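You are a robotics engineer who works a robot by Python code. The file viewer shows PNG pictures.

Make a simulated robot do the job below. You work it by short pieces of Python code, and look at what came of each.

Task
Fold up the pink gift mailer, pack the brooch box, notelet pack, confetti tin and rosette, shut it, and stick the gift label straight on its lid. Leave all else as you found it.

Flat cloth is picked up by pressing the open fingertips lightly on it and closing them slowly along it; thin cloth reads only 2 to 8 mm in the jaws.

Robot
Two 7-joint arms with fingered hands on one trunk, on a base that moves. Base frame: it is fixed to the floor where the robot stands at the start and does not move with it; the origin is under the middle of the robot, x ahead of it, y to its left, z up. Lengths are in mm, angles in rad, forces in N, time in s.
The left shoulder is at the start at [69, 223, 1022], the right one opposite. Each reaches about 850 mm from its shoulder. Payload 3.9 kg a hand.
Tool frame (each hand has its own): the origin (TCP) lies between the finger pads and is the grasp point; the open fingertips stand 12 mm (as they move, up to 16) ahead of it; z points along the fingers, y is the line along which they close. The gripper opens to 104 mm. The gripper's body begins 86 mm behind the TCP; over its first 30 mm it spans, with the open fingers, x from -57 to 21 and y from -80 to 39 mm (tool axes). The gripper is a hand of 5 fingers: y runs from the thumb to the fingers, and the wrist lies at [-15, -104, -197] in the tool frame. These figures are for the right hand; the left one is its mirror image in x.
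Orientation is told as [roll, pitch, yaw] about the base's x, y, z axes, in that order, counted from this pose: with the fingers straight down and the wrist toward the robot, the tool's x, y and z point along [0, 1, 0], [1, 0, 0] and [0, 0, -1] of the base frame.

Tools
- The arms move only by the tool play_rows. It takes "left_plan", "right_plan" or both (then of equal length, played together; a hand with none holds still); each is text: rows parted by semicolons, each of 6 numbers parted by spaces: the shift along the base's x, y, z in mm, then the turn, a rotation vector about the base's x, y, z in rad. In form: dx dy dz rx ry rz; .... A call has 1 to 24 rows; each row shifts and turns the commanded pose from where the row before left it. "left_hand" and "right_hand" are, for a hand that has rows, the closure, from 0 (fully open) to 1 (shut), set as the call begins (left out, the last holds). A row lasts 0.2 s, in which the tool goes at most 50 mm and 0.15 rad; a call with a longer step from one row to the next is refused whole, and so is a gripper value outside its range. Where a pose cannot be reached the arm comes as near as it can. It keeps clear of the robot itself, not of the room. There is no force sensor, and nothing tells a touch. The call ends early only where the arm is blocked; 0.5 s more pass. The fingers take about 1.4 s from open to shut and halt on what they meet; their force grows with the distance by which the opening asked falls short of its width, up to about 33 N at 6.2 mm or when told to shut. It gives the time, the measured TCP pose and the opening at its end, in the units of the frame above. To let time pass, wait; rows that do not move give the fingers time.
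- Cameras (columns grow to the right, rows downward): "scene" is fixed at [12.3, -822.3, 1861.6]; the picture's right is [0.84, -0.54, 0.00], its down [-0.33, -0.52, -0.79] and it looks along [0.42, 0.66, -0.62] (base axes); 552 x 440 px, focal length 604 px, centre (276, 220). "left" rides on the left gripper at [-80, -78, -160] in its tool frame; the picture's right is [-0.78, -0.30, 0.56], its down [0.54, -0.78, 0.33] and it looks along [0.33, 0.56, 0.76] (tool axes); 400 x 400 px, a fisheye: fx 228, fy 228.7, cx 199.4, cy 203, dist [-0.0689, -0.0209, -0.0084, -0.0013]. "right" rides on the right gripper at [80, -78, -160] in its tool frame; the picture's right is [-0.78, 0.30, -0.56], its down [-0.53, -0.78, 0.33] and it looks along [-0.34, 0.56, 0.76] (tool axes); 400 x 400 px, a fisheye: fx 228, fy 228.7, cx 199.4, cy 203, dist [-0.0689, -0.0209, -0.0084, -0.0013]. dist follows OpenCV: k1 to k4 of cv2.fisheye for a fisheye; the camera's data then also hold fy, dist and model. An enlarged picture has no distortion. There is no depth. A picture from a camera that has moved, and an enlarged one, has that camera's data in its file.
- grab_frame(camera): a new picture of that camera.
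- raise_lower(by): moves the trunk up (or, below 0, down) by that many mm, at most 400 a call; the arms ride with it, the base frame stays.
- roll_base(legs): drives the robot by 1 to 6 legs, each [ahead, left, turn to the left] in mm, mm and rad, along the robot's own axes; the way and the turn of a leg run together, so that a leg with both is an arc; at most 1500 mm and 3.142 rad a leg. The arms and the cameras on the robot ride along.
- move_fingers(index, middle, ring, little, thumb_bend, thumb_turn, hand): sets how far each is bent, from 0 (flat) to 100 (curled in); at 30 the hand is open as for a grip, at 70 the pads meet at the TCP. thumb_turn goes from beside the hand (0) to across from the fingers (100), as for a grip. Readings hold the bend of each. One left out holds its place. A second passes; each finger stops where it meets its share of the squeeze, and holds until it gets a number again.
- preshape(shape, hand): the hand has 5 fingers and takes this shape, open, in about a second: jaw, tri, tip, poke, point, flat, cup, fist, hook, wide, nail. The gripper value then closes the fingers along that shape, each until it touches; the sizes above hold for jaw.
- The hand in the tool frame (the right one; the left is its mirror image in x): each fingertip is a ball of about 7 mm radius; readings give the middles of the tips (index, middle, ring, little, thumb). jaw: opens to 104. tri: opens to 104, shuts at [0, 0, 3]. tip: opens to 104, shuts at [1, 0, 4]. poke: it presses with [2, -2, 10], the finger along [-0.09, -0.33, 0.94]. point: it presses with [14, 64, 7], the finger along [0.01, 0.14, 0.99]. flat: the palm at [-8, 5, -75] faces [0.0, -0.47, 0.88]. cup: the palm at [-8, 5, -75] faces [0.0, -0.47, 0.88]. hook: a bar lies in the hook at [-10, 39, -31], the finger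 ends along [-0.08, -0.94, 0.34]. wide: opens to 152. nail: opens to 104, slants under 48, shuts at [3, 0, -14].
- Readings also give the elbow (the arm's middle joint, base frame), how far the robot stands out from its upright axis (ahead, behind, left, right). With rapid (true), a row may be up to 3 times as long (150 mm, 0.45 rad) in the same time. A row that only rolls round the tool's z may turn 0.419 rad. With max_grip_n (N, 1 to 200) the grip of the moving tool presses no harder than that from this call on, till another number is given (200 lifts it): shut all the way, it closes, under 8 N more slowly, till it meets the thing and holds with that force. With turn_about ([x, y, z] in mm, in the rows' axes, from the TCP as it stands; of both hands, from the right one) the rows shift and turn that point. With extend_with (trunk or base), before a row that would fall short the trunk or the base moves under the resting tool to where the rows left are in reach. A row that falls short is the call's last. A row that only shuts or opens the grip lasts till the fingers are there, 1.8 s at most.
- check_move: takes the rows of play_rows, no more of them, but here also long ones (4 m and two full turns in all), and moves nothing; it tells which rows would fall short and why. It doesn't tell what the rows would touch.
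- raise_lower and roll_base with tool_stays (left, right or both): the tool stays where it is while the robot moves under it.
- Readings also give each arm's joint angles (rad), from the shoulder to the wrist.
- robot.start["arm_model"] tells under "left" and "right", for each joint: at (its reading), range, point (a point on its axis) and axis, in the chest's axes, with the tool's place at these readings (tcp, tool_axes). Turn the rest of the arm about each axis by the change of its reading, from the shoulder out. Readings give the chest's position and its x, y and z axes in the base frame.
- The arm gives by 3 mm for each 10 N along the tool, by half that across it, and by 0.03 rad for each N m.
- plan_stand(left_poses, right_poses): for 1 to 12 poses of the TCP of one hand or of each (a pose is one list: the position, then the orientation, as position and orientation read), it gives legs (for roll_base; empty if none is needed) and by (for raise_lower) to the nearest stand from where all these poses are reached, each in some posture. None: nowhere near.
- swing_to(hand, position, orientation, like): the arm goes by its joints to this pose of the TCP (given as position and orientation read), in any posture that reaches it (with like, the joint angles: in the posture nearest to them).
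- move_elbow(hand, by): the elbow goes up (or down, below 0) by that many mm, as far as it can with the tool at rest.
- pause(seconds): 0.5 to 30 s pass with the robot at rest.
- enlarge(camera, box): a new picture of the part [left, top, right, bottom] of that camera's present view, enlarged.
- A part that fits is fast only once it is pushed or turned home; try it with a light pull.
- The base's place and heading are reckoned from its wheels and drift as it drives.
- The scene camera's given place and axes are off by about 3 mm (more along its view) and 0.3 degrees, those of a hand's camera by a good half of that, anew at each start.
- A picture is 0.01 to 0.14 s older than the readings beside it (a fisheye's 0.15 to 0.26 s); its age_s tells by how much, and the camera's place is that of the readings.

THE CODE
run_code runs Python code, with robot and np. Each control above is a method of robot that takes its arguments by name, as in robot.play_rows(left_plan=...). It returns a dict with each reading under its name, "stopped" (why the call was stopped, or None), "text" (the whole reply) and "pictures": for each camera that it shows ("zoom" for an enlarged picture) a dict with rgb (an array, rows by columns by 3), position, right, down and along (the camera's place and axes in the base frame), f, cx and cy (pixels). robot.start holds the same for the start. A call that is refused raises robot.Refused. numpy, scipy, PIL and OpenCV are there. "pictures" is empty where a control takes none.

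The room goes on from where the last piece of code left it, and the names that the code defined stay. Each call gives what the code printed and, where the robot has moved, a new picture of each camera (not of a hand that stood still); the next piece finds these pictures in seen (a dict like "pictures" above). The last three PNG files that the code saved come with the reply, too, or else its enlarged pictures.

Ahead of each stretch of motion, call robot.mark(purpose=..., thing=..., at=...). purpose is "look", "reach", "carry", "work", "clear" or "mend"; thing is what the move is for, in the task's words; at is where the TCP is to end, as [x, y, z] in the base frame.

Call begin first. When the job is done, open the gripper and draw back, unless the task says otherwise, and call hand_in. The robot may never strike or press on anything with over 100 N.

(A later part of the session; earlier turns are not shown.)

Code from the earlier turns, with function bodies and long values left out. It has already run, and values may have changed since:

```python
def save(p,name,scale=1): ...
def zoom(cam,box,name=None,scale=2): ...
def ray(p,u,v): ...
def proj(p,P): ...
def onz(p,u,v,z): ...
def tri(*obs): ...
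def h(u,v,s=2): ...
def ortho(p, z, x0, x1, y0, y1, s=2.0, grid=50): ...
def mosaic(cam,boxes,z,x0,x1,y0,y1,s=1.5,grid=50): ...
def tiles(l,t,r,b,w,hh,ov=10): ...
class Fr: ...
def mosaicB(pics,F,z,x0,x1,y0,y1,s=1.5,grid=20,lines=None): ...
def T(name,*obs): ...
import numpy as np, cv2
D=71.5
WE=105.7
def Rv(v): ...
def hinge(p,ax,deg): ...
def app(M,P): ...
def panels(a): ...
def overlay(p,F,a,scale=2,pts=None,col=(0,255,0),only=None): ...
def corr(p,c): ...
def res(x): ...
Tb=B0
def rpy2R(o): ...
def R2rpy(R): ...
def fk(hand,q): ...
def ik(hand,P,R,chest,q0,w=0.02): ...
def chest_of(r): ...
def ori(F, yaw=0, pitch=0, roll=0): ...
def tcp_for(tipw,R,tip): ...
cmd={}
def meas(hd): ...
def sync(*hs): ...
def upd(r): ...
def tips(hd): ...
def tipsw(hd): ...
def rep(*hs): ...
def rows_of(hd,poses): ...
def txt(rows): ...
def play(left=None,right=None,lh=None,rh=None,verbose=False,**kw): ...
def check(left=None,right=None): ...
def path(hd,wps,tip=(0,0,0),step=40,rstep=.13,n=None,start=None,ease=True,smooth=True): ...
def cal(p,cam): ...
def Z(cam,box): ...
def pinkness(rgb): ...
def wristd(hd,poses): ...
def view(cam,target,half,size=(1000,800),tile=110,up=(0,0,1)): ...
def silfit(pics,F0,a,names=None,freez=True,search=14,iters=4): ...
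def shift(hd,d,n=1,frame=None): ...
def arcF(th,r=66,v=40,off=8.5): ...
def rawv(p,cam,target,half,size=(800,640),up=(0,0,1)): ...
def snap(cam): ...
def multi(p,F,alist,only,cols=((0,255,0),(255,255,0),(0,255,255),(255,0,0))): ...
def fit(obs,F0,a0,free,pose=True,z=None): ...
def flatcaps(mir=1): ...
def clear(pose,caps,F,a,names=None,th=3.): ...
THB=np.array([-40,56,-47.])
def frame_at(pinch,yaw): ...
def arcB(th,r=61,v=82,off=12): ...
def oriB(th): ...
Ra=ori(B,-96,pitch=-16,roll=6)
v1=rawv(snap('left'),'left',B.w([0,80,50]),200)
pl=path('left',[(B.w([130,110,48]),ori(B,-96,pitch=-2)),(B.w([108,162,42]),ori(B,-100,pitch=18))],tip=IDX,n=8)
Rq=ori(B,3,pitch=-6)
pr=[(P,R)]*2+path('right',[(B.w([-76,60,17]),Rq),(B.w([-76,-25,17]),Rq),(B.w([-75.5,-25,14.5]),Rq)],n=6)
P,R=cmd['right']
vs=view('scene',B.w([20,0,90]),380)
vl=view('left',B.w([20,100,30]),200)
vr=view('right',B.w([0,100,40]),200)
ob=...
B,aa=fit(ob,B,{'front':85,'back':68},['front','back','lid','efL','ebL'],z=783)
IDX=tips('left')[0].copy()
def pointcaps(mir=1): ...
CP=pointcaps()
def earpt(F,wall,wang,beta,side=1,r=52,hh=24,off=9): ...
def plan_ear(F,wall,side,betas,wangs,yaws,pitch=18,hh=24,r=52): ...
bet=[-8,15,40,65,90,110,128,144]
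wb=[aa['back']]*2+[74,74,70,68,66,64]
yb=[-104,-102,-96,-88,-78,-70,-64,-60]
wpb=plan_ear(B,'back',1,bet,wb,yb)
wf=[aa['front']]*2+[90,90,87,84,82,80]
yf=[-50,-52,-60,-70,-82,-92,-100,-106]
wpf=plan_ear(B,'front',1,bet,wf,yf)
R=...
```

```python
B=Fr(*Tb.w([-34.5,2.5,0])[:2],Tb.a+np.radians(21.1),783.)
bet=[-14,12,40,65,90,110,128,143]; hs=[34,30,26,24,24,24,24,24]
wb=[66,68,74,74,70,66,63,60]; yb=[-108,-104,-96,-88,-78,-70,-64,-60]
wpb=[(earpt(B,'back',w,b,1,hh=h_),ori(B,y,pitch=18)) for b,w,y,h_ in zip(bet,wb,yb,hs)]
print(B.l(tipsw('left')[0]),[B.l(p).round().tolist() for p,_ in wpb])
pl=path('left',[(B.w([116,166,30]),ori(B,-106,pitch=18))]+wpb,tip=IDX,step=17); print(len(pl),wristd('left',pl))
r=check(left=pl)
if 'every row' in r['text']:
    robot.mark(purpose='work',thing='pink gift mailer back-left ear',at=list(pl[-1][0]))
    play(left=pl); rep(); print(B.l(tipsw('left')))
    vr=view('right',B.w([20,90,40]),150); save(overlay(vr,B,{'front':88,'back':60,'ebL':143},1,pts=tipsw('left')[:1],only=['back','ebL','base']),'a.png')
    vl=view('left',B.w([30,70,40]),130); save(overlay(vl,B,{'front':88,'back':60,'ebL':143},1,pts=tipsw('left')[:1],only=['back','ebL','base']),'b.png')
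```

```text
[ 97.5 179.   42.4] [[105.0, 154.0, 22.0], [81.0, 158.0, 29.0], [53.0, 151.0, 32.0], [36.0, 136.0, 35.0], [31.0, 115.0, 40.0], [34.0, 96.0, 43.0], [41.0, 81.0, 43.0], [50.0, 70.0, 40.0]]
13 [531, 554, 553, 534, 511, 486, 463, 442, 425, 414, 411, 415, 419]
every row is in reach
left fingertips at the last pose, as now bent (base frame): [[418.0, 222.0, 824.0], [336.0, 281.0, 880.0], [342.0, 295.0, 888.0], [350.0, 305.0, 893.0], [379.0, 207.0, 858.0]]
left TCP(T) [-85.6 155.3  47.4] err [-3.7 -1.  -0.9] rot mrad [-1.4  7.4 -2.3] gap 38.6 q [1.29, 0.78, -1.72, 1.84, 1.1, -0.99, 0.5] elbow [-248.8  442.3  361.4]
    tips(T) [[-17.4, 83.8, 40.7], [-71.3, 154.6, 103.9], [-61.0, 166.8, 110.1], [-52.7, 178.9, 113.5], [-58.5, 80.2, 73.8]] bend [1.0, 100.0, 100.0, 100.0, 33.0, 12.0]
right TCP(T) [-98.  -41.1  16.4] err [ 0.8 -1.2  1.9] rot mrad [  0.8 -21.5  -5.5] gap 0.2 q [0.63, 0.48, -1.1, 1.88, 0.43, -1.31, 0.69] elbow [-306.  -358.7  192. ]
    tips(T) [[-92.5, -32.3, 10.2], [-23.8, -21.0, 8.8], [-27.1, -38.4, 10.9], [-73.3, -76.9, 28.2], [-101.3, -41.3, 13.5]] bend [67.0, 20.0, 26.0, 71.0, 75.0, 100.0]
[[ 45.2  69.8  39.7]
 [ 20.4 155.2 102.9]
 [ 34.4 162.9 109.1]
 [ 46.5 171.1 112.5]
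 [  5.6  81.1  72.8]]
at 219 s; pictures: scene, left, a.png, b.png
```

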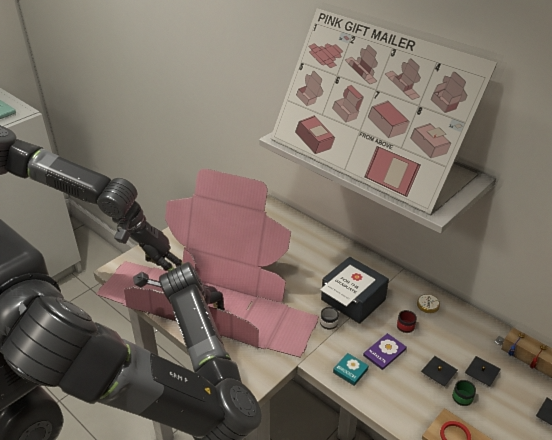

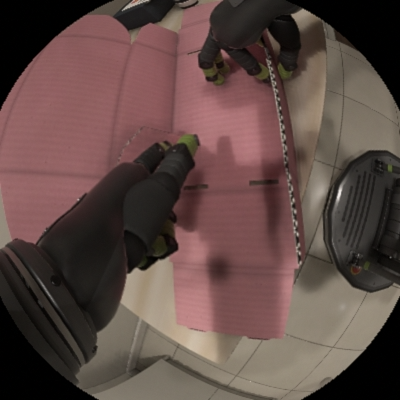

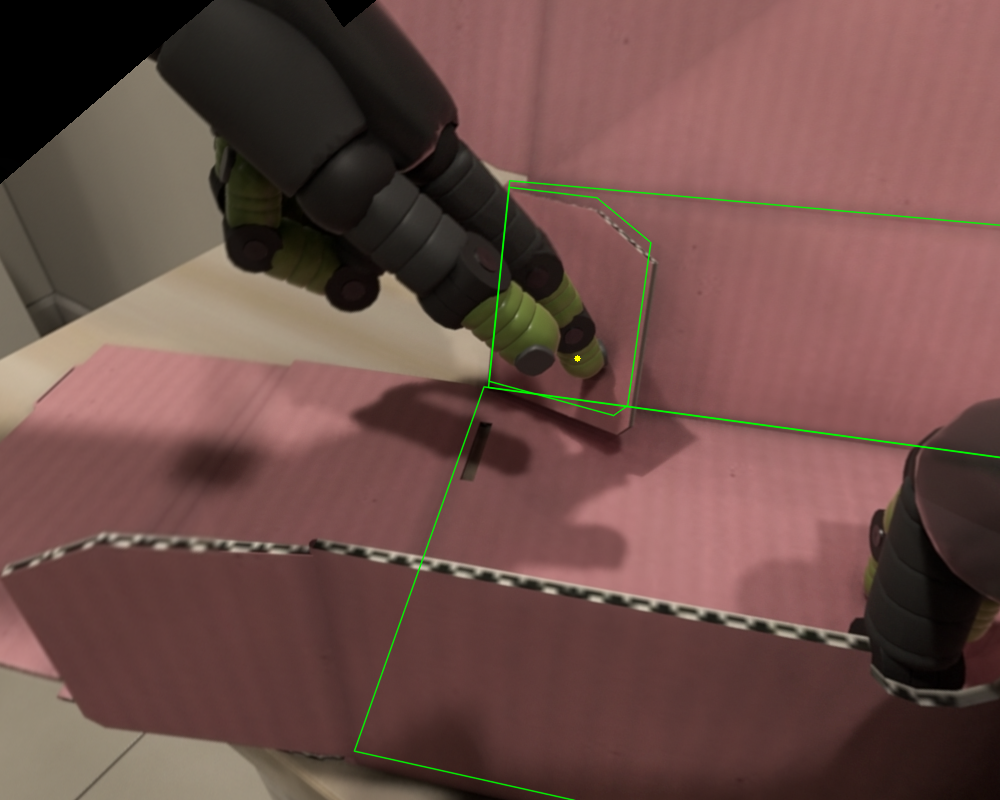

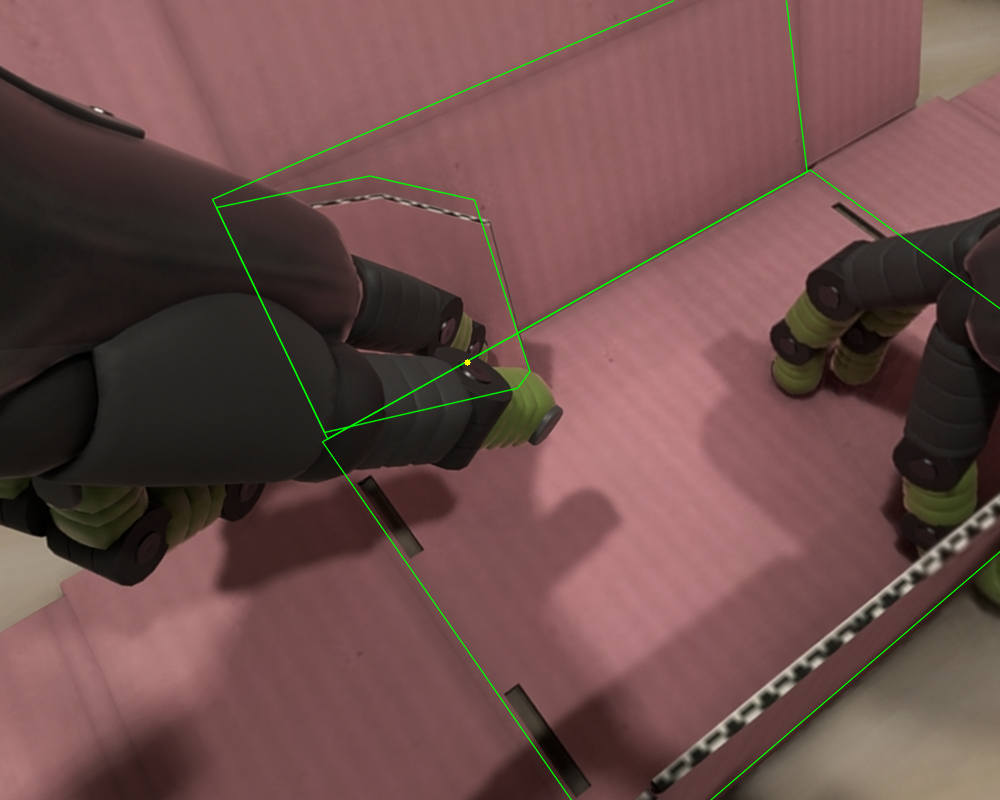

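```python
Re=ori(B,-60,pitch=18)
pl=path('left',[(B.w([57,66,39]),Re)],tip=IDX,n=2); pl+=[pl[-1]]*2
play(left=pl)
bet=[-14,12,40,65,90,110,128,146]
wf=[89,90,91,91,90,89,88,88]; yf=[-50,-52,-60,-70,-80,-88,-94,-98]
wpf=[(earpt(B,'front',w,b,1,hh=26),ori(B,y,pitch=18)) for b,w,y in zip(bet,wf,yf)]
pl=path('left',[(B.w([30,100,42]),None),(B.w([22,150,42]),None),(B.w([-20,192,40]),ori(B,-56,pitch=18)),(B.w([-80,196,32]),ori(B,-52,pitch=18)),(B.w([-100,175,27]),ori(B,-50,pitch=18)),wpf[0]],tip=IDX,step=35)
pl2=path('left',wpf[1:],tip=IDX,step=17,start=pl[-1]); print(wristd('left',pl+pl2))
r=check(left=pl+pl2)
if 'every row' in r['text']:
    robot.mark(purpose='work',thing='pink gift mailer front-left ear',at=list(pl2[-1][0]))
    play(left=pl+pl2); rep(); print(B.l(tipsw('left')))
    vl=view('left',B.w([-10,85,40]),150); save(overlay(vl,B,{'front':88,'back':65,'ebL':75,'efL':145},1,pts=tipsw('left')[:1],only=['front','efL','ebL','base']),'b.png')
    vr=view('right',B.w([-10,90,40]),150); save(overlay(vr,B,{'front':88,'back':65,'ebL':75,'efL':145},1,pts=tipsw('left')[:1],only=['back','front','efL','ebL']),'a.png')
```

```text
[411, 386, 373, 350, 321, 290, 267, 260, 272, 277, 289, 309, 332, 357, 380, 401, 417, 426, 429]
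every row is in reach
left fingertips at the last pose, as now bent (base frame): [[349.0, 170.0, 812.0], [326.0, 256.0, 874.0], [340.0, 264.0, 881.0], [353.0, 270.0, 885.0], [310.0, 182.0, 845.0]]
left TCP(T) [-104.1  150.8   36.8] err [-0.8 -0.1  1.2] rot mrad [-3.   3.2 -6.7] gap 38.8 q [1.36, 0.75, -1.84, 1.78, 1.41, -0.88, -0.3] elbow [-241.3  434.9  371.2]
    tips(T) [[-94.5, 51.4, 30.1], [-93.5, 141.9, 93.4], [-77.9, 145.1, 99.7], [-63.9, 149.4, 103.0], [-128.6, 75.5, 64.2]] bend [1.0, 100.0, 100.0, 100.0, 33.0, 13.0]
right TCP(T) [-99.5 -43.9  16.1] err [-0.7 -4.   1.6] rot mrad [  1.3 -24.7  -5.3] gap 0.2 q [0.62, 0.48, -1.1, 1.89, 0.42, -1.31, 0.69] elbow [-306.5 -357.   196.4]
    tips(T) [[-93.9, -35.2, 9.9], [-26.8, -22.8, 8.7], [-28.5, -41.2, 10.8], [-76.6, -80.9, 27.9], [-102.8, -44.1, 13.2]] bend [67.0, 21.0, 26.0, 71.0, 75.0, 100.0]
[[-38.4  67.2  29.1]
 [ -4.8 151.2  92.4]
 [ 10.9 148.7  98.7]
 [ 25.5 147.6 102. ]
 [-61.5 102.   63.2]]
at 224 s; pictures: scene, left, b.png, a.png
```

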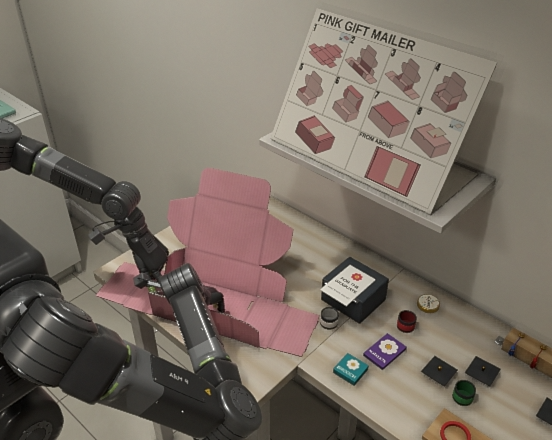

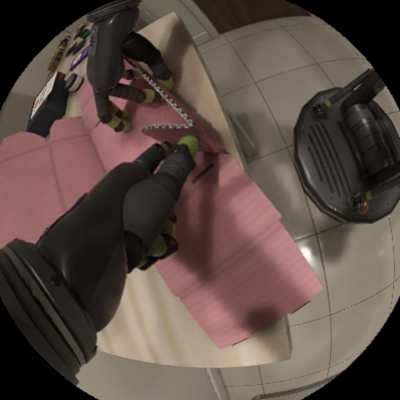

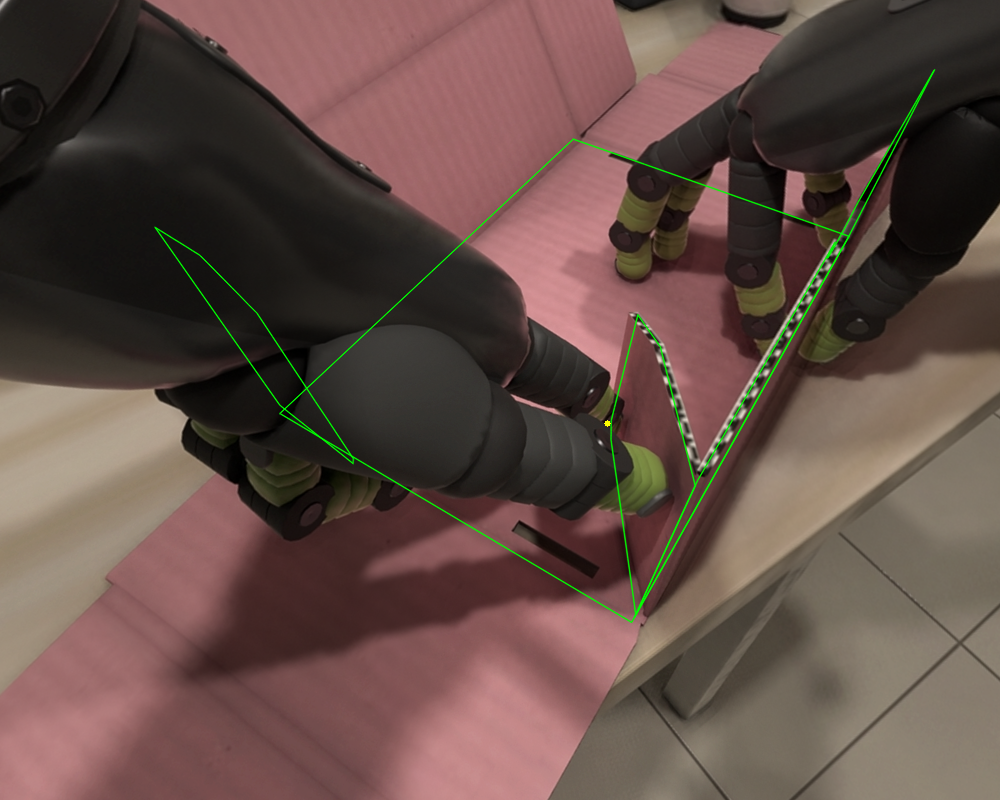

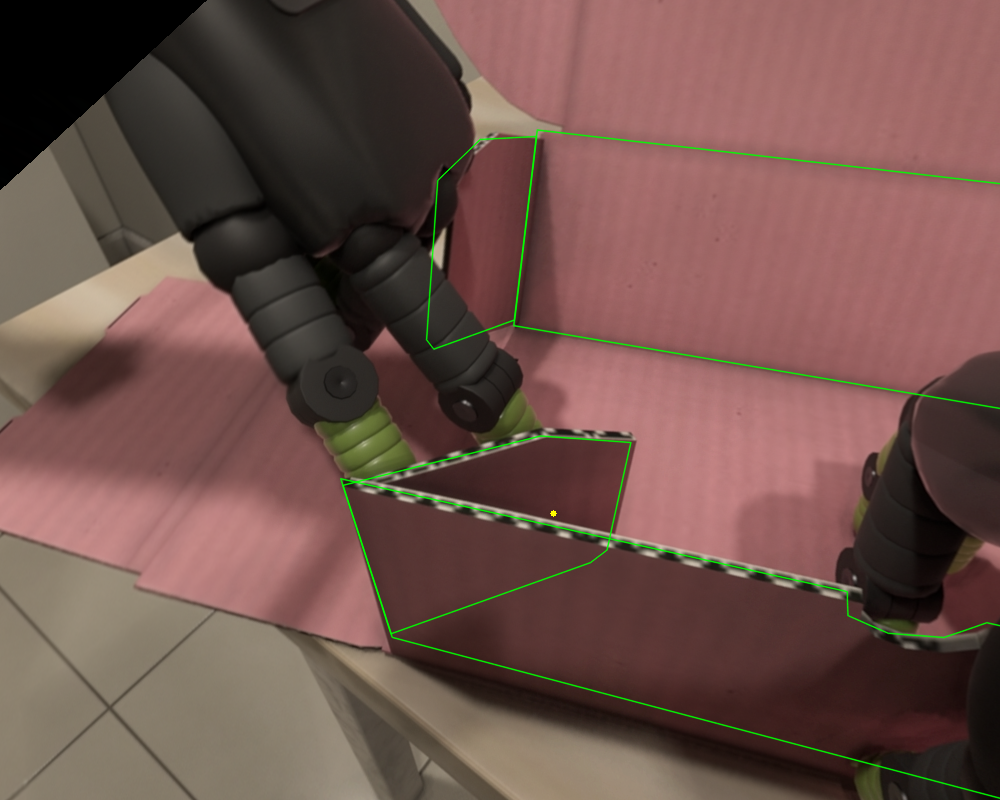

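```python
B4=Fr(*Tb.w([-68,-32,0])[:2],Tb.a,783.)
robot.mark(purpose='reach',thing='pink gift mailer back-left ear',at=list(B4.w([38,118,45])))
P,R=cmd['left']
pl=path('left',[(P+B.R@[14,22,14],R),(P+B.R@[22,40,60],ori(B,-100,pitch=14)),(B4.w([30,135,135]),ori(B4,-98,pitch=0))],step=35)
P,R=cmd['right']
pr=path('right',[(P+[0,0,1],ori(B,3,pitch=-4))],n=3); pr+=[pr[-1]]*(len(pl)-3)
print(wristd('left',pl)); check(left=pl,right=pr)
play(left=pl,right=pr)
play(right=[cmd['right']],rh=1.0); rep('right')
upd(robot.preshape(shape='jaw',hand='left'))
robot.mark(purpose='work',thing='pink gift mailer',at=list(B4.w([-75,-25,15])))
pr=path('right',[(B4.w([-75,-25,15]),ori(B4,2,pitch=0))],n=6)
play(right=pr); rep()
vl=view('left',B4.w([10,60,40]),220); save(overlay(vl,B4,{'front':85,'back':65,'ebL':78,'efL':78},1,pts=tipsw('left')),'b.png')
vs=view('scene',B4.w([20,0,90]),380); save(overlay(vs,B4,{'front':85,'back':65,'ebL':78,'efL':78},1),'a.png')
```

```text
[428, 420, 412, 420, 440, 469, 487]
every row is in reach
left fingertips at the last pose, as now bent (base frame): [[389.0, 136.0, 943.0], [397.0, 241.0, 976.0], [413.0, 245.0, 982.0], [426.0, 247.0, 986.0], [355.0, 172.0, 965.0]]
right fingertips at the last pose, as now bent (base frame): [[373.0, 89.0, 793.0], [436.0, 115.0, 804.0], [438.0, 97.0, 805.0], [399.0, 46.0, 810.0], [367.0, 77.0, 795.0]]
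right TCP(T) [-98.3 -41.6  17.2] err [ 0.5 -1.7  1.7] rot mrad [-10.9  -5.1  -0.6] gap 18.5 q [0.52, 0.53, -1.1, 1.98, 0.19, -1.19, 0.8] elbow [-335.1 -374.4  182.6]
    tips(T) [[-93.1, -32.8, 14.0], [-56.2, -35.1, 15.4], [-52.5, -51.6, 19.6], [-79.1, -79.7, 29.3], [-106.5, -45.8, 13.7]] bend [69.0, 44.0, 47.0, 72.0, 70.0, 100.0]
left TCP(T) [-38.5 102.  136.7] err [-0.5 -1.   0.7] rot mrad [1.3 1.8 1.3] gap 102.9 q [1.4, 0.67, -1.6, 1.52, 1.99, -1.04, -1.05] elbow [-219.1  412.6  380.6]
    tips(T) [[-52.5, 48.7, 132.8], [-35.0, 41.6, 133.4], [-20.1, 38.6, 136.5], [-3.4, 39.3, 155.6], [-31.0, 161.0, 134.7]] bend [32.0, 30.0, 30.0, 31.0, 30.0, 97.0]
right TCP(T) [-144.4  -57.3   16.4] err [-1.4 -0.3  0.4] rot mrad [-10.9  -2.4  -2. ] gap 0.0 q [0.38, 0.45, -1.07, 2.09, -0.04, -1.55, 1.09] elbow [-364.3 -348.6  154.5]
    tips(T) [[-138.8, -51.3, 12.6], [-139.2, -66.4, 12.5], [-139.8, -86.0, 15.8], [-140.9, -98.3, 29.8], [-150.5, -56.3, 14.5]] bend [70.0, 71.0, 71.0, 72.0, 71.0, 100.0]
at 230 s; pictures: scene, right, left, b.png, a.png
```

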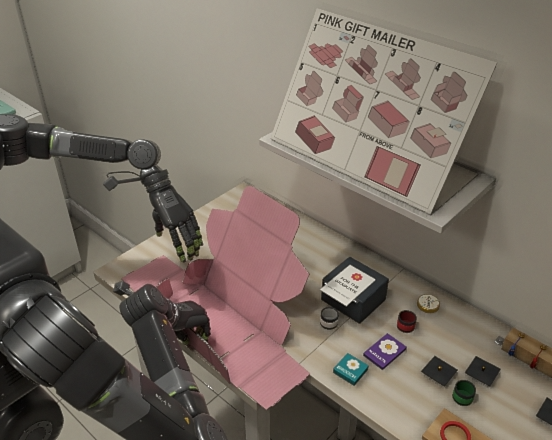

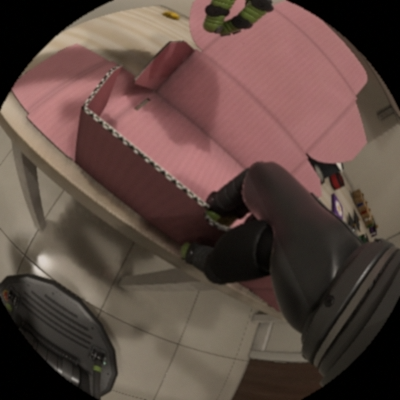

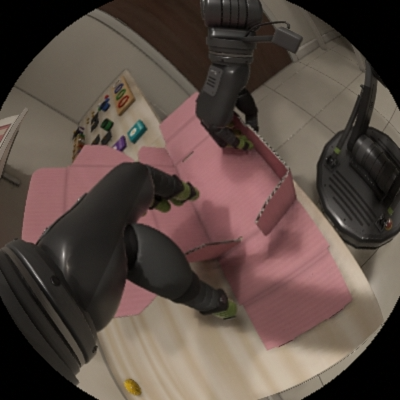

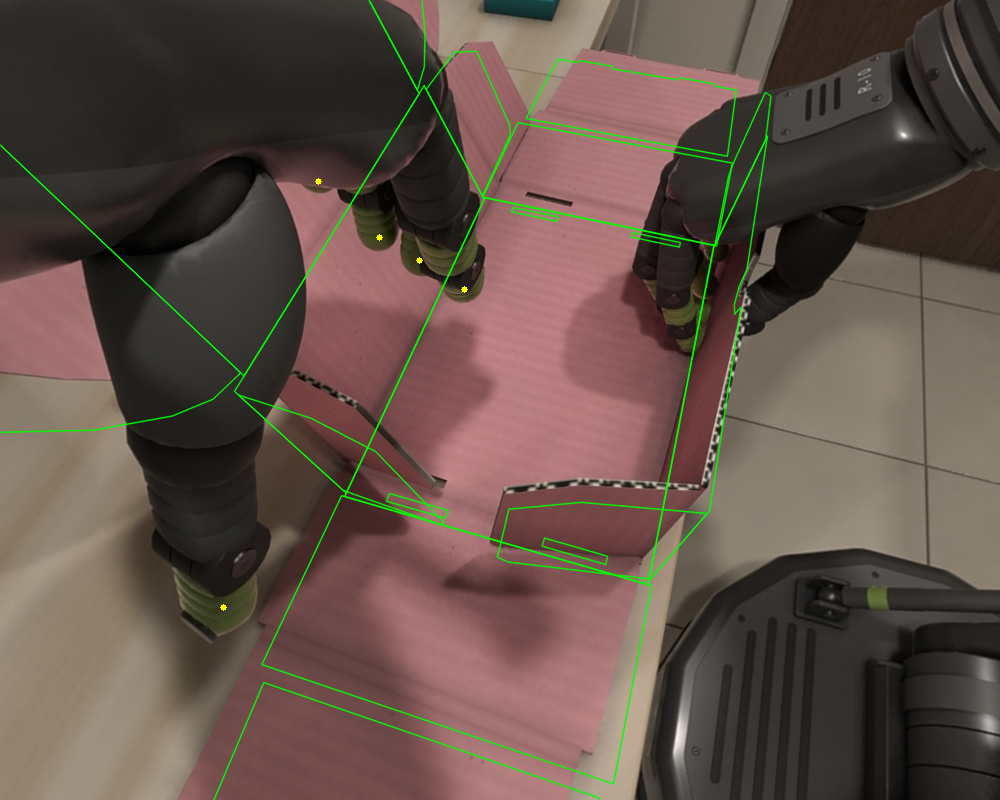

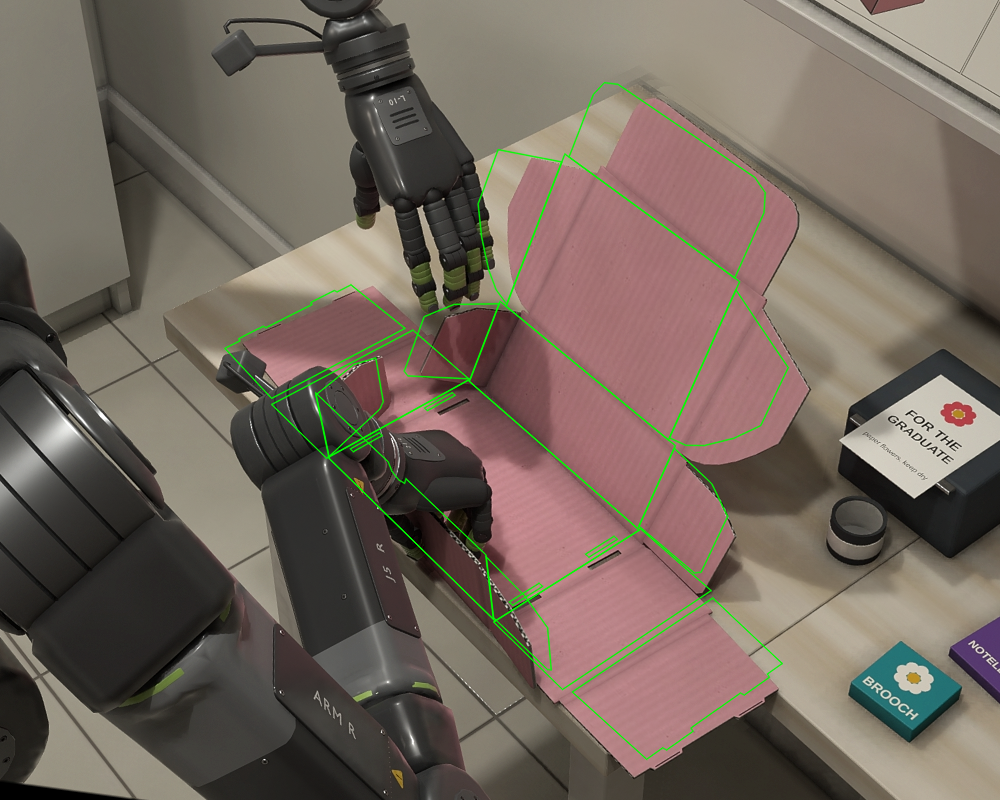

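```python
ob=[(vs,(375,287),'iL',2),(vs,(637,776),'iR',11),(vs,(779,689),'iR',2),(vs,(766,299),'lid',3),(vs,(601,167),'lid',2),(vs,(644,544),'base',1),(vs,(520,316),'lid',1),(vs,(810,388),'wR',5),
(vl,(259,623),'sL',2),(vl,(592,752),'sL',3),(vl,(642,556),'base',3),(vl,(707,487),'front',2),(vl,(506,490),'efL',3),(vl,(434,483),'ebL',3),(vl,(357,403),'ebL',4),(vl,(583,49),'iR',2)]
B,aa=fit(ob,B4,{'front':85,'back':62,'ebL':80,'efL':80},['front','back','lid','efL','ebL'],z=783)
save(overlay(vl,B,aa,1),'a.png')
def jawcaps(fy,ty,mir=1):
    """left jaw; fy: fingertips' y, ty: thumb tip's y"""
    C=[]; k=np.interp(fy,[7,59],[38,60])
    C+=[((0,ty,2),(0,ty*.55-24,-50),9,13),((0,ty*.55-24,-50),(0,-33,-88),15,16)]
    for x,z in ((-6,3),(11,4),(28,0),(43,-16)): C+=[((x,fy,z),(x,k,z-38),7,9),((x,k,z-38),(x,32,z-72),10,11)]
    C+=[((-5,20,-76),(0,-45,-125),15,26),((40,15,-80),(30,-45,-125),15,26),((15,-60,-140),(15,-104,-197),38,45),((-80,-78,-160),(-80,-78,-161),24,24)]
    P=[];r=[]
    for a,b,r0,r1 in C:
        for t in np.linspace(0,1,7): P.append(np.array(a)*(1-t)+np.array(b)*t); r.append(r0*(1-t)+r1*t)
    return np.array(P)*[mir,1,1],np.array(r)
g0=earpt(B,'back',aa['back'],aa['ebL'],r=50,hh=18,off=1.5); g1=earpt(B,'back',88,90,r=50,hh=18,off=1.5); print(B.l(g0),B.l(g1))
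for yw,rl in ((-90,0),(-90,-12),(-95,10)):
    R=ori(B,yw,roll=rl); print(yw,rl,B.l(g1+R@[15,-104,-197]),clear((g0,R),jawcaps(30,-30),B,aa,['lid','wL','ebL','efL','back']),clear((g1,R),jawcaps(7,-8),B,dict(aa,back=88,ebL=90,lid=0),['lid','wL','ebL','efL','back']))
```

```text
fit T [-68.7 -43.7   1. ] yaw -3.07 {'front': 82.9, 'back': 76.4, 'ebL': 75.3, 'efL': 73.5, 'lid': -25.8} res mm [ 1.5  1.1  2.5  4.5  3.1  1.7  9.2  5.   1.4  0.5  3.8  1.2  0.4 15.9  1.4  2.4]
[ 29.1 119.8  28.8] [ 22.2 107.2  19.7]
-90 0 [ 37.2 211.2 216.7] {'back': (1, 8), 'lid': (8, 9), 'efL': (36, 0), 'ebL': (9, 8), 'wL': (19, 8), 'table': 21} {'back': (-3, 9), 'lid': (-4, 11), 'efL': (21, 0), 'ebL': (-3, 4), 'wL': (-4, 11), 'table': 12}
-90 -12 [ 77.8 211.2 209.3] {'back': (-5, 9), 'lid': (-5, 9), 'efL': (35, 0), 'ebL': (7, 11), 'wL': (2, 11), 'table': 19} {'back': (-10, 9), 'lid': (-13, 11), 'efL': (21, 0), 'ebL': (-3, 8), 'wL': (-28, 12), 'table': 10}
-95 10 [ 11.9 212.5 216.3] {'back': (9, 8), 'lid': (19, 8), 'efL': (32, 10), 'ebL': (15, 8), 'wL': (26, 8), 'table': 21} {'back': (4, 8), 'lid': (11, 9), 'efL': (17, 1), 'ebL': (-3, 2), 'wL': (13, 11), 'table': 12}
at 230 s; pictures: a.png
```

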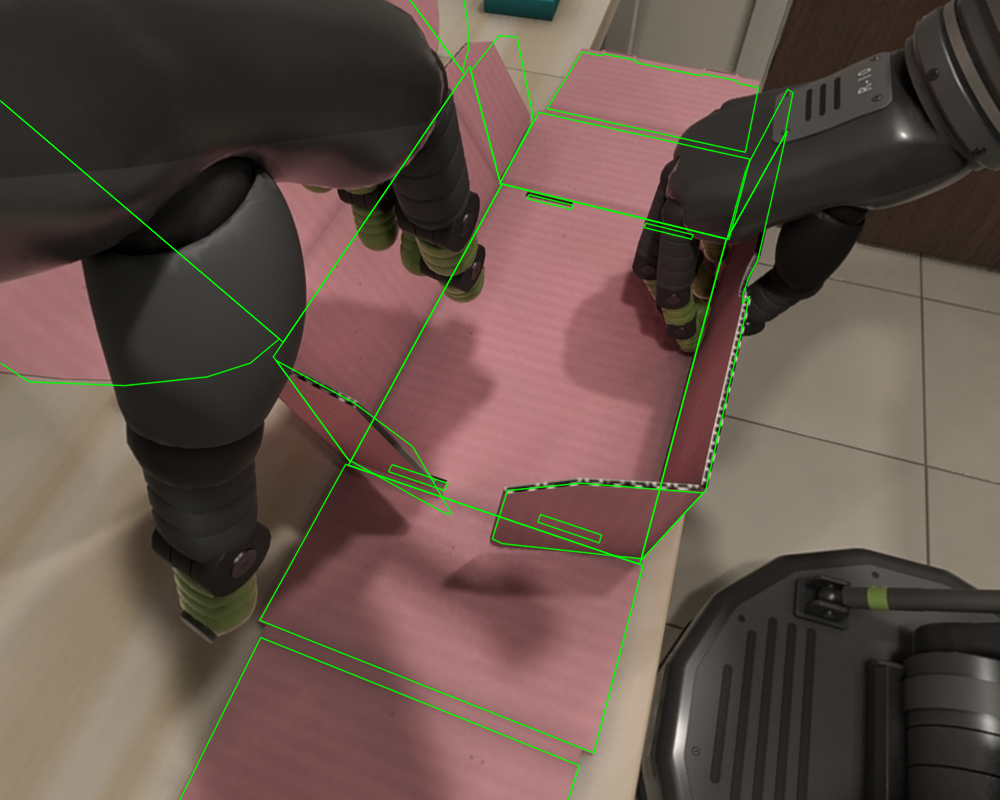

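```python
ob[13]=(vl,(434,483),'ebL',2); ob[14]=(vl,(357,403),'ebL',3)
B,aa=fit(ob,B4,{'front':85,'back':62,'ebL':80,'efL':80},['front','back','lid','efL','ebL'],z=783)
save(overlay(vl,B,aa,1),'a.png')
g0=earpt(B,'back',aa['back'],aa['ebL'],r=52,hh=17,off=1.5); g1=earpt(B,'back',88,90,r=52,hh=17,off=1.5); print(B.l(g0),B.l(g1))
for yw,rl,yw1,rl1 in ((-85,-8,-95,14),(-80,-5,-92,16),(-90,0,-98,14)):
    R=ori(B,yw,roll=rl);R1=ori(B,yw1,roll=rl1); print(yw,rl,clear((g0,R),jawcaps(30,-30),B,aa,['lid','wL','ebL','efL','back']),clear((g1,R1),jawcaps(7,-8),B,dict(aa,back=88,ebL=90,lid=0),['lid','wL','ebL','efL','back']))
```

```text
fit T [-69.1 -43.8   1. ] yaw -3.18 {'front': 83.1, 'back': 60.4, 'ebL': 78.3, 'efL': 73.5, 'lid': 0.3} res mm [1.3 1.7 1.6 0.9 1.3 1.9 7.2 0.3 1.8 0.7 3.8 1.2 0.4 0.2 1.1 2. ]
[ 35.9 117.7  39.8] [ 20.1 107.2  18.8]
-85 -8 {'back': (6, 8), 'lid': (14, 8), 'efL': (39, 0), 'ebL': (8, 8), 'wL': (19, 8), 'table': 30} {'back': (7, 8), 'lid': (17, 8), 'efL': (11, 1), 'ebL': (-3, 2), 'wL': (21, 11), 'table': 10}
-80 -5 {'back': (6, 8), 'lid': (13, 8), 'efL': (37, 0), 'ebL': (4, 8), 'wL': (16, 8), 'table': 31} {'back': (8, 8), 'lid': (17, 8), 'efL': (8, 1), 'ebL': (-3, 2), 'wL': (22, 8), 'table': 10}
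-90 0 {'back': (13, 8), 'lid': (22, 8), 'efL': (42, 0), 'ebL': (13, 8), 'wL': (27, 8), 'table': 32} {'back': (8, 8), 'lid': (18, 8), 'efL': (13, 1), 'ebL': (-4, 2), 'wL': (22, 11), 'table': 10}
at 230 s; pictures: a.png
```

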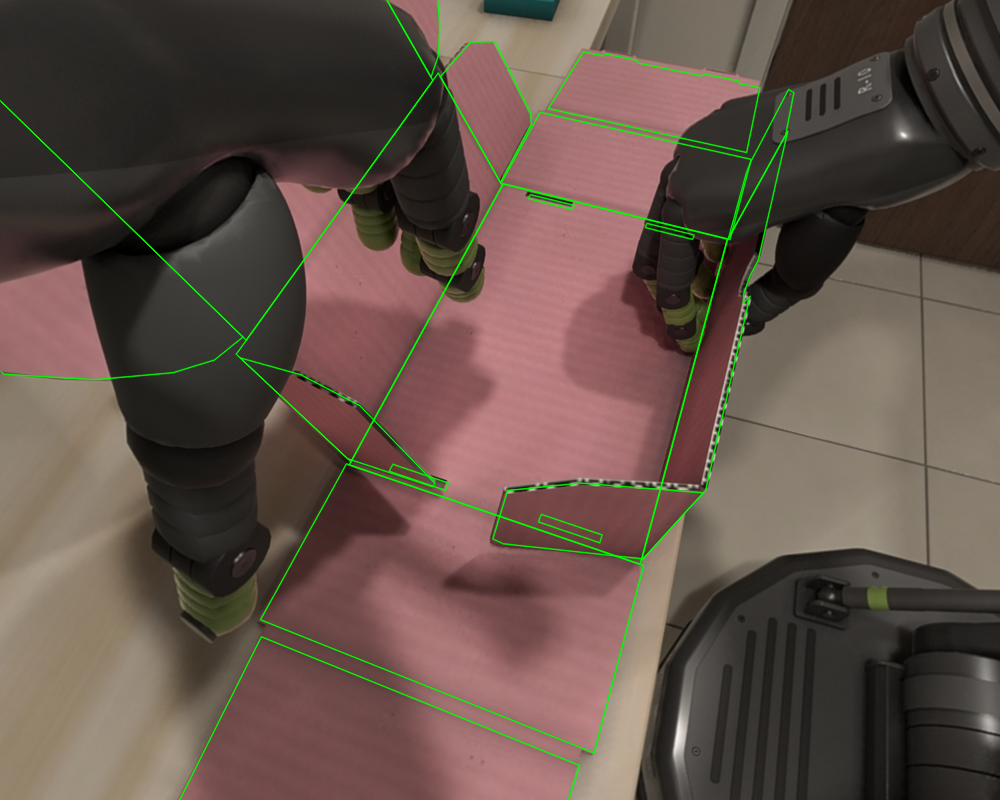

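```python
g0=earpt(B,'back',aa['back'],aa['ebL'],r=52,hh=14,off=1.5); Rg=ori(B,-84,roll=-8)
robot.mark(purpose='reach',thing='pink gift mailer back-left ear',at=list(g0))
pl=path('left',[(g0+[0,0,55],Rg),(g0,Rg)],step=25)
arc=[(earpt(B,'back',w,b,r=52,hh=14,off=1.5),ori(B,y,roll=rl)) for w,b,y,rl in ((69,82,-87,0),(78,86,-90,8),(87,90,-93,15))]
pl2=path('left',arc,n=5,start=pl[-1]); check(left=pl+pl2)
play(left=pl,lh=0.4)
play(left=[cmd['left']],lh=1.0,max_grip_n=10); rep('left')
robot.mark(purpose='work',thing='pink gift mailer back wall',at=list(pl2[-1][0]))
play(left=pl2); rep('left'); print(B.l(tipsw('left')))
vr=view('right',B.w([20,80,50]),170); save(overlay(vr,B,dict(aa,back=87,ebL=90),1,pts=tipsw('left')),'a.png')
vs=view('scene',B.w([20,0,90]),380); save(overlay(vs,B,dict(aa,back=87,ebL=90),1),'b.png')
```

```text
every row is in reach
left fingertips at the last pose, as now bent (base frame): [[399.0, 137.0, 795.0], [415.0, 135.0, 799.0], [430.0, 136.0, 807.0], [440.0, 141.0, 830.0], [386.0, 250.0, 799.0]]
left TCP(T) [-31.2  70.5  38.5] err [-3.  -1.3  0.3] rot mrad [-1.1  1.3 -0.6] gap 7.3 q [1.24, 0.51, -1.63, 1.27, 1.99, -0.93, -0.99] elbow [-206.6  368.3  331.4]
    tips(T) [[-36.6, 66.8, 36.7], [-20.6, 64.0, 33.8], [-3.1, 58.2, 35.0], [13.0, 55.2, 44.6], [-31.6, 85.9, 34.4]] bend [71.0, 70.0, 65.0, 63.0, 64.0, 100.0]
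left TCP(T) [-45.   61.6  18.5] err [-2.1 -0.5  0.8] rot mrad [ 0.2  1.8 -2.5] gap 2.6 q [1.22, 0.62, -1.74, 1.58, 1.62, -0.56, -0.98] elbow [-228.9  400.   331.1]
    tips(T) [[-50.1, 61.1, 14.3], [-34.3, 57.1, 18.9], [-19.6, 48.2, 25.9], [-9.8, 41.2, 41.1], [-44.2, 73.2, 15.5]] bend [71.0, 71.0, 68.0, 65.0, 66.0, 100.0]
[[ 13.2 105.8  13.3]
 [ 29.2 102.7  17.9]
 [ 44.4  94.6  24.9]
 [ 54.5  88.1  40.1]
 [ 18.4 118.3  14.5]]
at 236 s; pictures: scene, left, a.png, b.png
```

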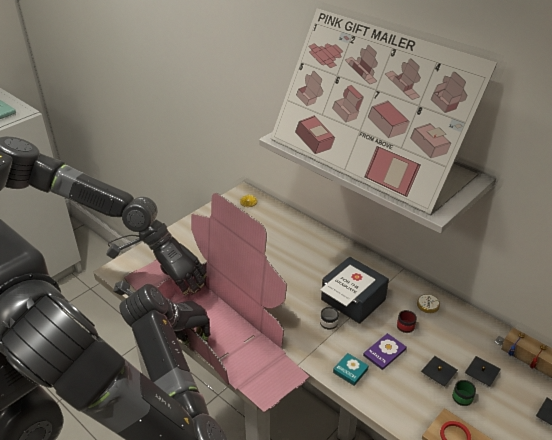

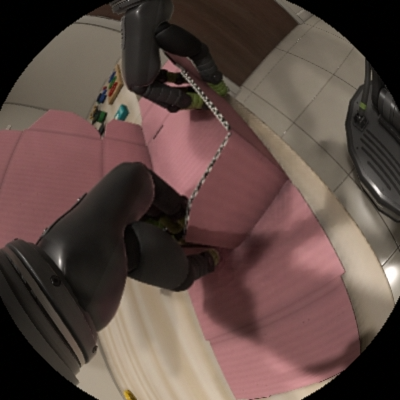

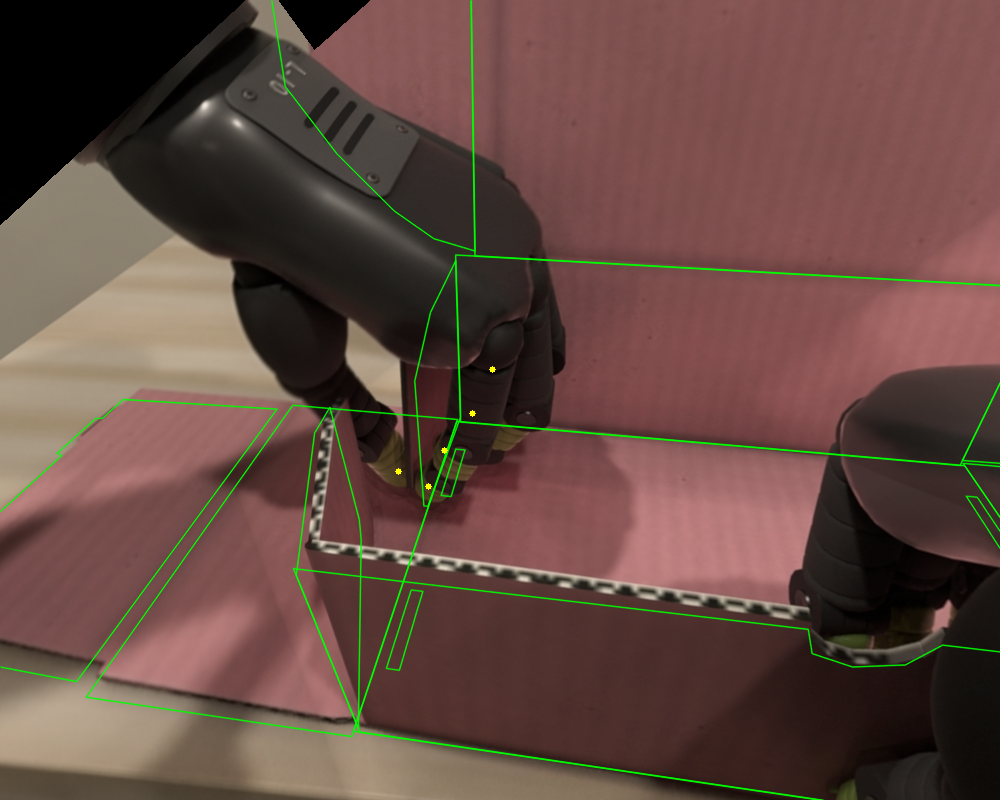

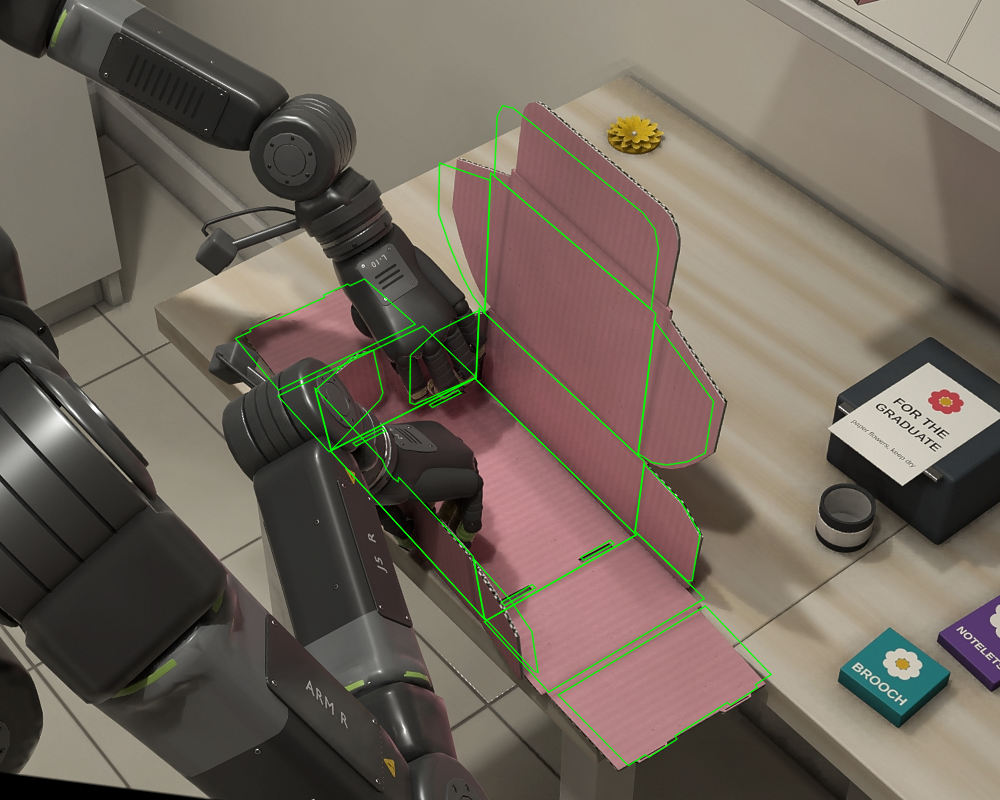

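```python
robot.mark(purpose='work',thing='pink gift mailer base',at=list(cmd['left'][0]))
play(left=[cmd['left']],lh=1.0,max_grip_n=200)
upd(robot.move_fingers(middle=22,ring=30,hand='left')); print(tips('left'))
P,R=cmd['left']
Rn=ori(B,-93,roll=14,pitch=11)
play(left=path('left',[(P+B.R@[0,-3,-2.5],Rn)],n=3)); rep('left'); print(B.l(tipsw('left')))
vr=view('right',B.w([20,80,50]),170); save(overlay(vr,B,dict(aa,back=87,ebL=90),1,pts=tipsw('left')),'a.png')
```

```text
[[ -6.9   1.8   3.8]
 [ 12.7  54.1  10.2]
 [ 26.3  57.8   0.7]
 [ 43.1  12.9 -12.5]
 [ -0.7 -10.6   2.1]]
left TCP(T) [-45.4  59.1  19. ] err [-2.3 -0.   3.8] rot mrad [-15.1   1.6   1.7] gap 0.0 q [1.33, 0.53, -1.86, 1.6, 1.37, -0.64, -0.62] elbow [-203.6  376.1  351.2]
    tips(T) [[-49.7, 59.2, 14.2], [-34.5, -19.5, 9.3], [-22.3, -1.4, 16.0], [-7.7, 40.2, 39.2], [-44.9, 69.9, 18.6]] bend [71.0, 19.0, 30.0, 67.0, 67.0, 100.0]
[[ 13.7 104.   13.2]
 [ 33.3  26.2   8.3]
 [ 44.4  45.   15. ]
 [ 56.6  87.3  38.2]
 [ 17.9 114.9  17.6]]
at 240 s; pictures: scene, left, a.png
```

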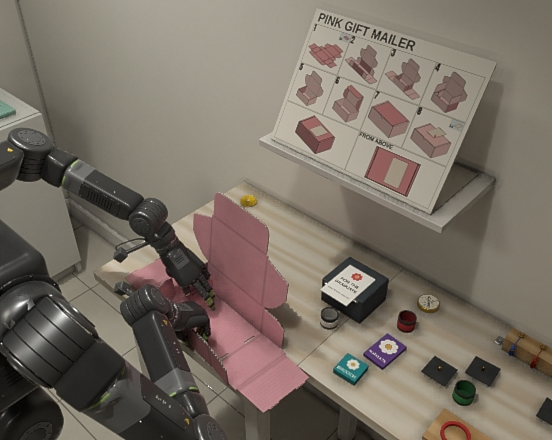

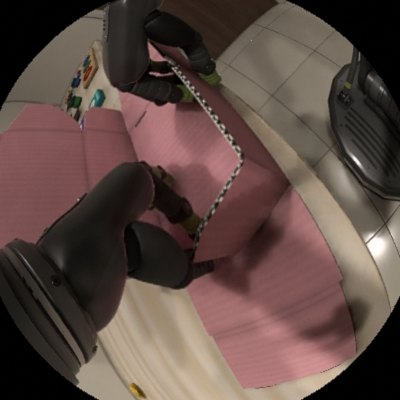

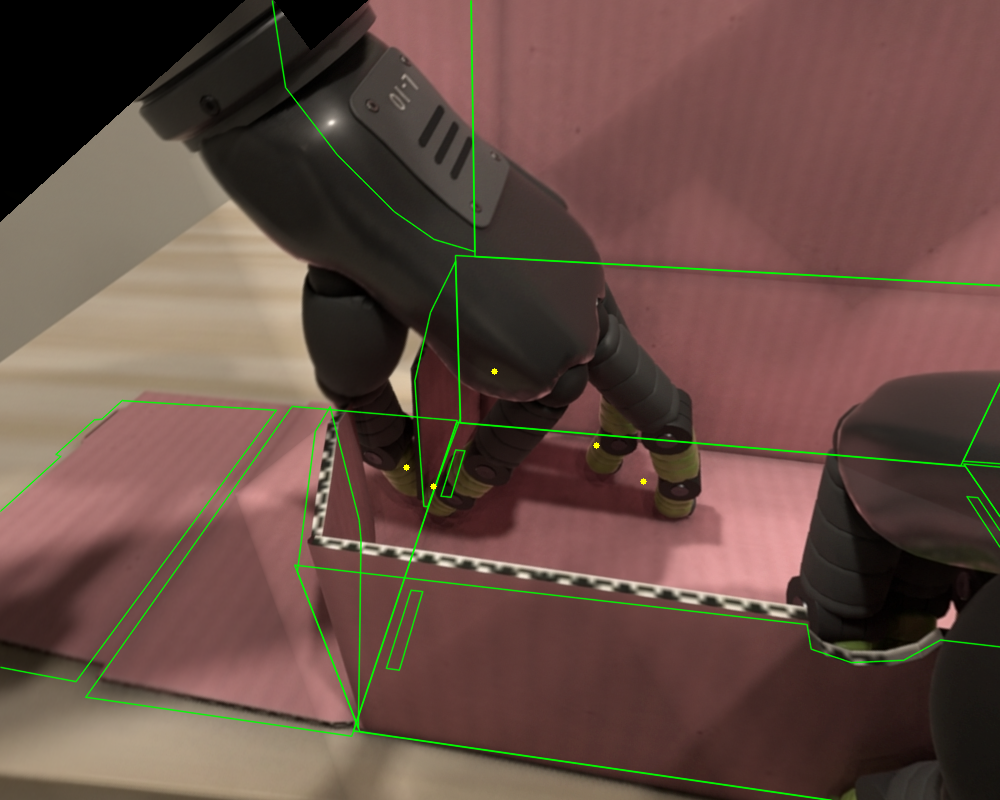

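```python
IDR=IDX*[-1,1,1]
P,R=cmd['right']
robot.mark(purpose='reach',thing='pink gift mailer front-right ear',at=list(tcp_for(B.w([-100,-175,27]),ori(B,50,pitch=18),IDR)))
Rr=ori(B,50,pitch=18); Pend=tcp_for(B.w([-108,-185,62]),Rr,IDR); print(B.l(Pend))
pr=[(P,R)]*2+path('right',[(P+B.R@[-6,0,35],R),(P+B.R@[-15,-15,88],ori(B,10,pitch=4)),(B.w([-140,-160,100]),ori(B,36,pitch=14)),(Pend,Rr)],step=40)
print(wristd('right',pr)); r=check(right=pr)
play(right=pr,rh=0.55)
upd(robot.move_fingers(index=0,middle=100,ring=100,little=100,thumb_bend=32,thumb_turn=5,hand='right')); print(tips('right')); rep()
vr=view('right',B.w([0,-80,40]),230); save(overlay(vr,B,dict(aa,back=85,ebL=90),1,pts=tipsw('right')),'a.png')
vl=view('left',B.w([-10,-30,40]),200); save(overlay(vl,B,dict(aa,back=85,ebL=90),1,pts=tipsw('left')),'b.png')
```

```text
[-162.3 -267.7   69.3]
[355, 355, 341, 313, 295, 280, 265, 257, 259, 267, 282, 291]
every row is in reach
right fingertips at the last pose, as now bent (base frame): [[294.0, -206.0, 847.0], [308.0, -215.0, 848.0], [322.0, -223.0, 853.0], [337.0, -228.0, 865.0], [294.0, -219.0, 852.0]]
[[ 10.8  85.9 -13.4]
 [-10.6 -16.3 -23.6]
 [-24.9 -17.4 -23.9]
 [-34.2 -12.5 -28. ]
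 [ 56.9 -56.9 -10.7]]
left TCP(T) [-45.9  57.5  19.9] err [-2.8 -1.5  4.7] rot mrad [-13.1   1.5   1.7] gap 0.0 q [1.33, 0.53, -1.86, 1.6, 1.37, -0.65, -0.61] elbow [-203.   373.5  353.9]
    tips(T) [[-50.8, 57.8, 14.6], [-37.7, -21.3, 8.9], [-22.8, -2.9, 16.8], [-8.3, 38.7, 40.0], [-44.6, 69.4, 20.3]] bend [71.0, 18.0, 30.0, 67.0, 67.0, 100.0]
right TCP(T) [-244.4 -303.4   70.6] err [ 1.6 -1.2  0.3] rot mrad [ -5.4 -13.2  -5. ] gap 134.7 q [0.15, 1.47, -0.67, 2.33, 1.08, -0.93, 0.07] elbow [-461.6 -546.9  390.9]
    tips(T) [[-193.0, -233.7, 57.1], [-242.7, -316.5, 98.2], [-233.0, -327.0, 99.0], [-222.2, -329.1, 101.5], [-321.0, -300.9, 97.3]] bend [10.0, 84.0, 82.0, 81.0, 32.0, 63.0]
at 246 s; pictures: scene, right, a.png, b.png
```

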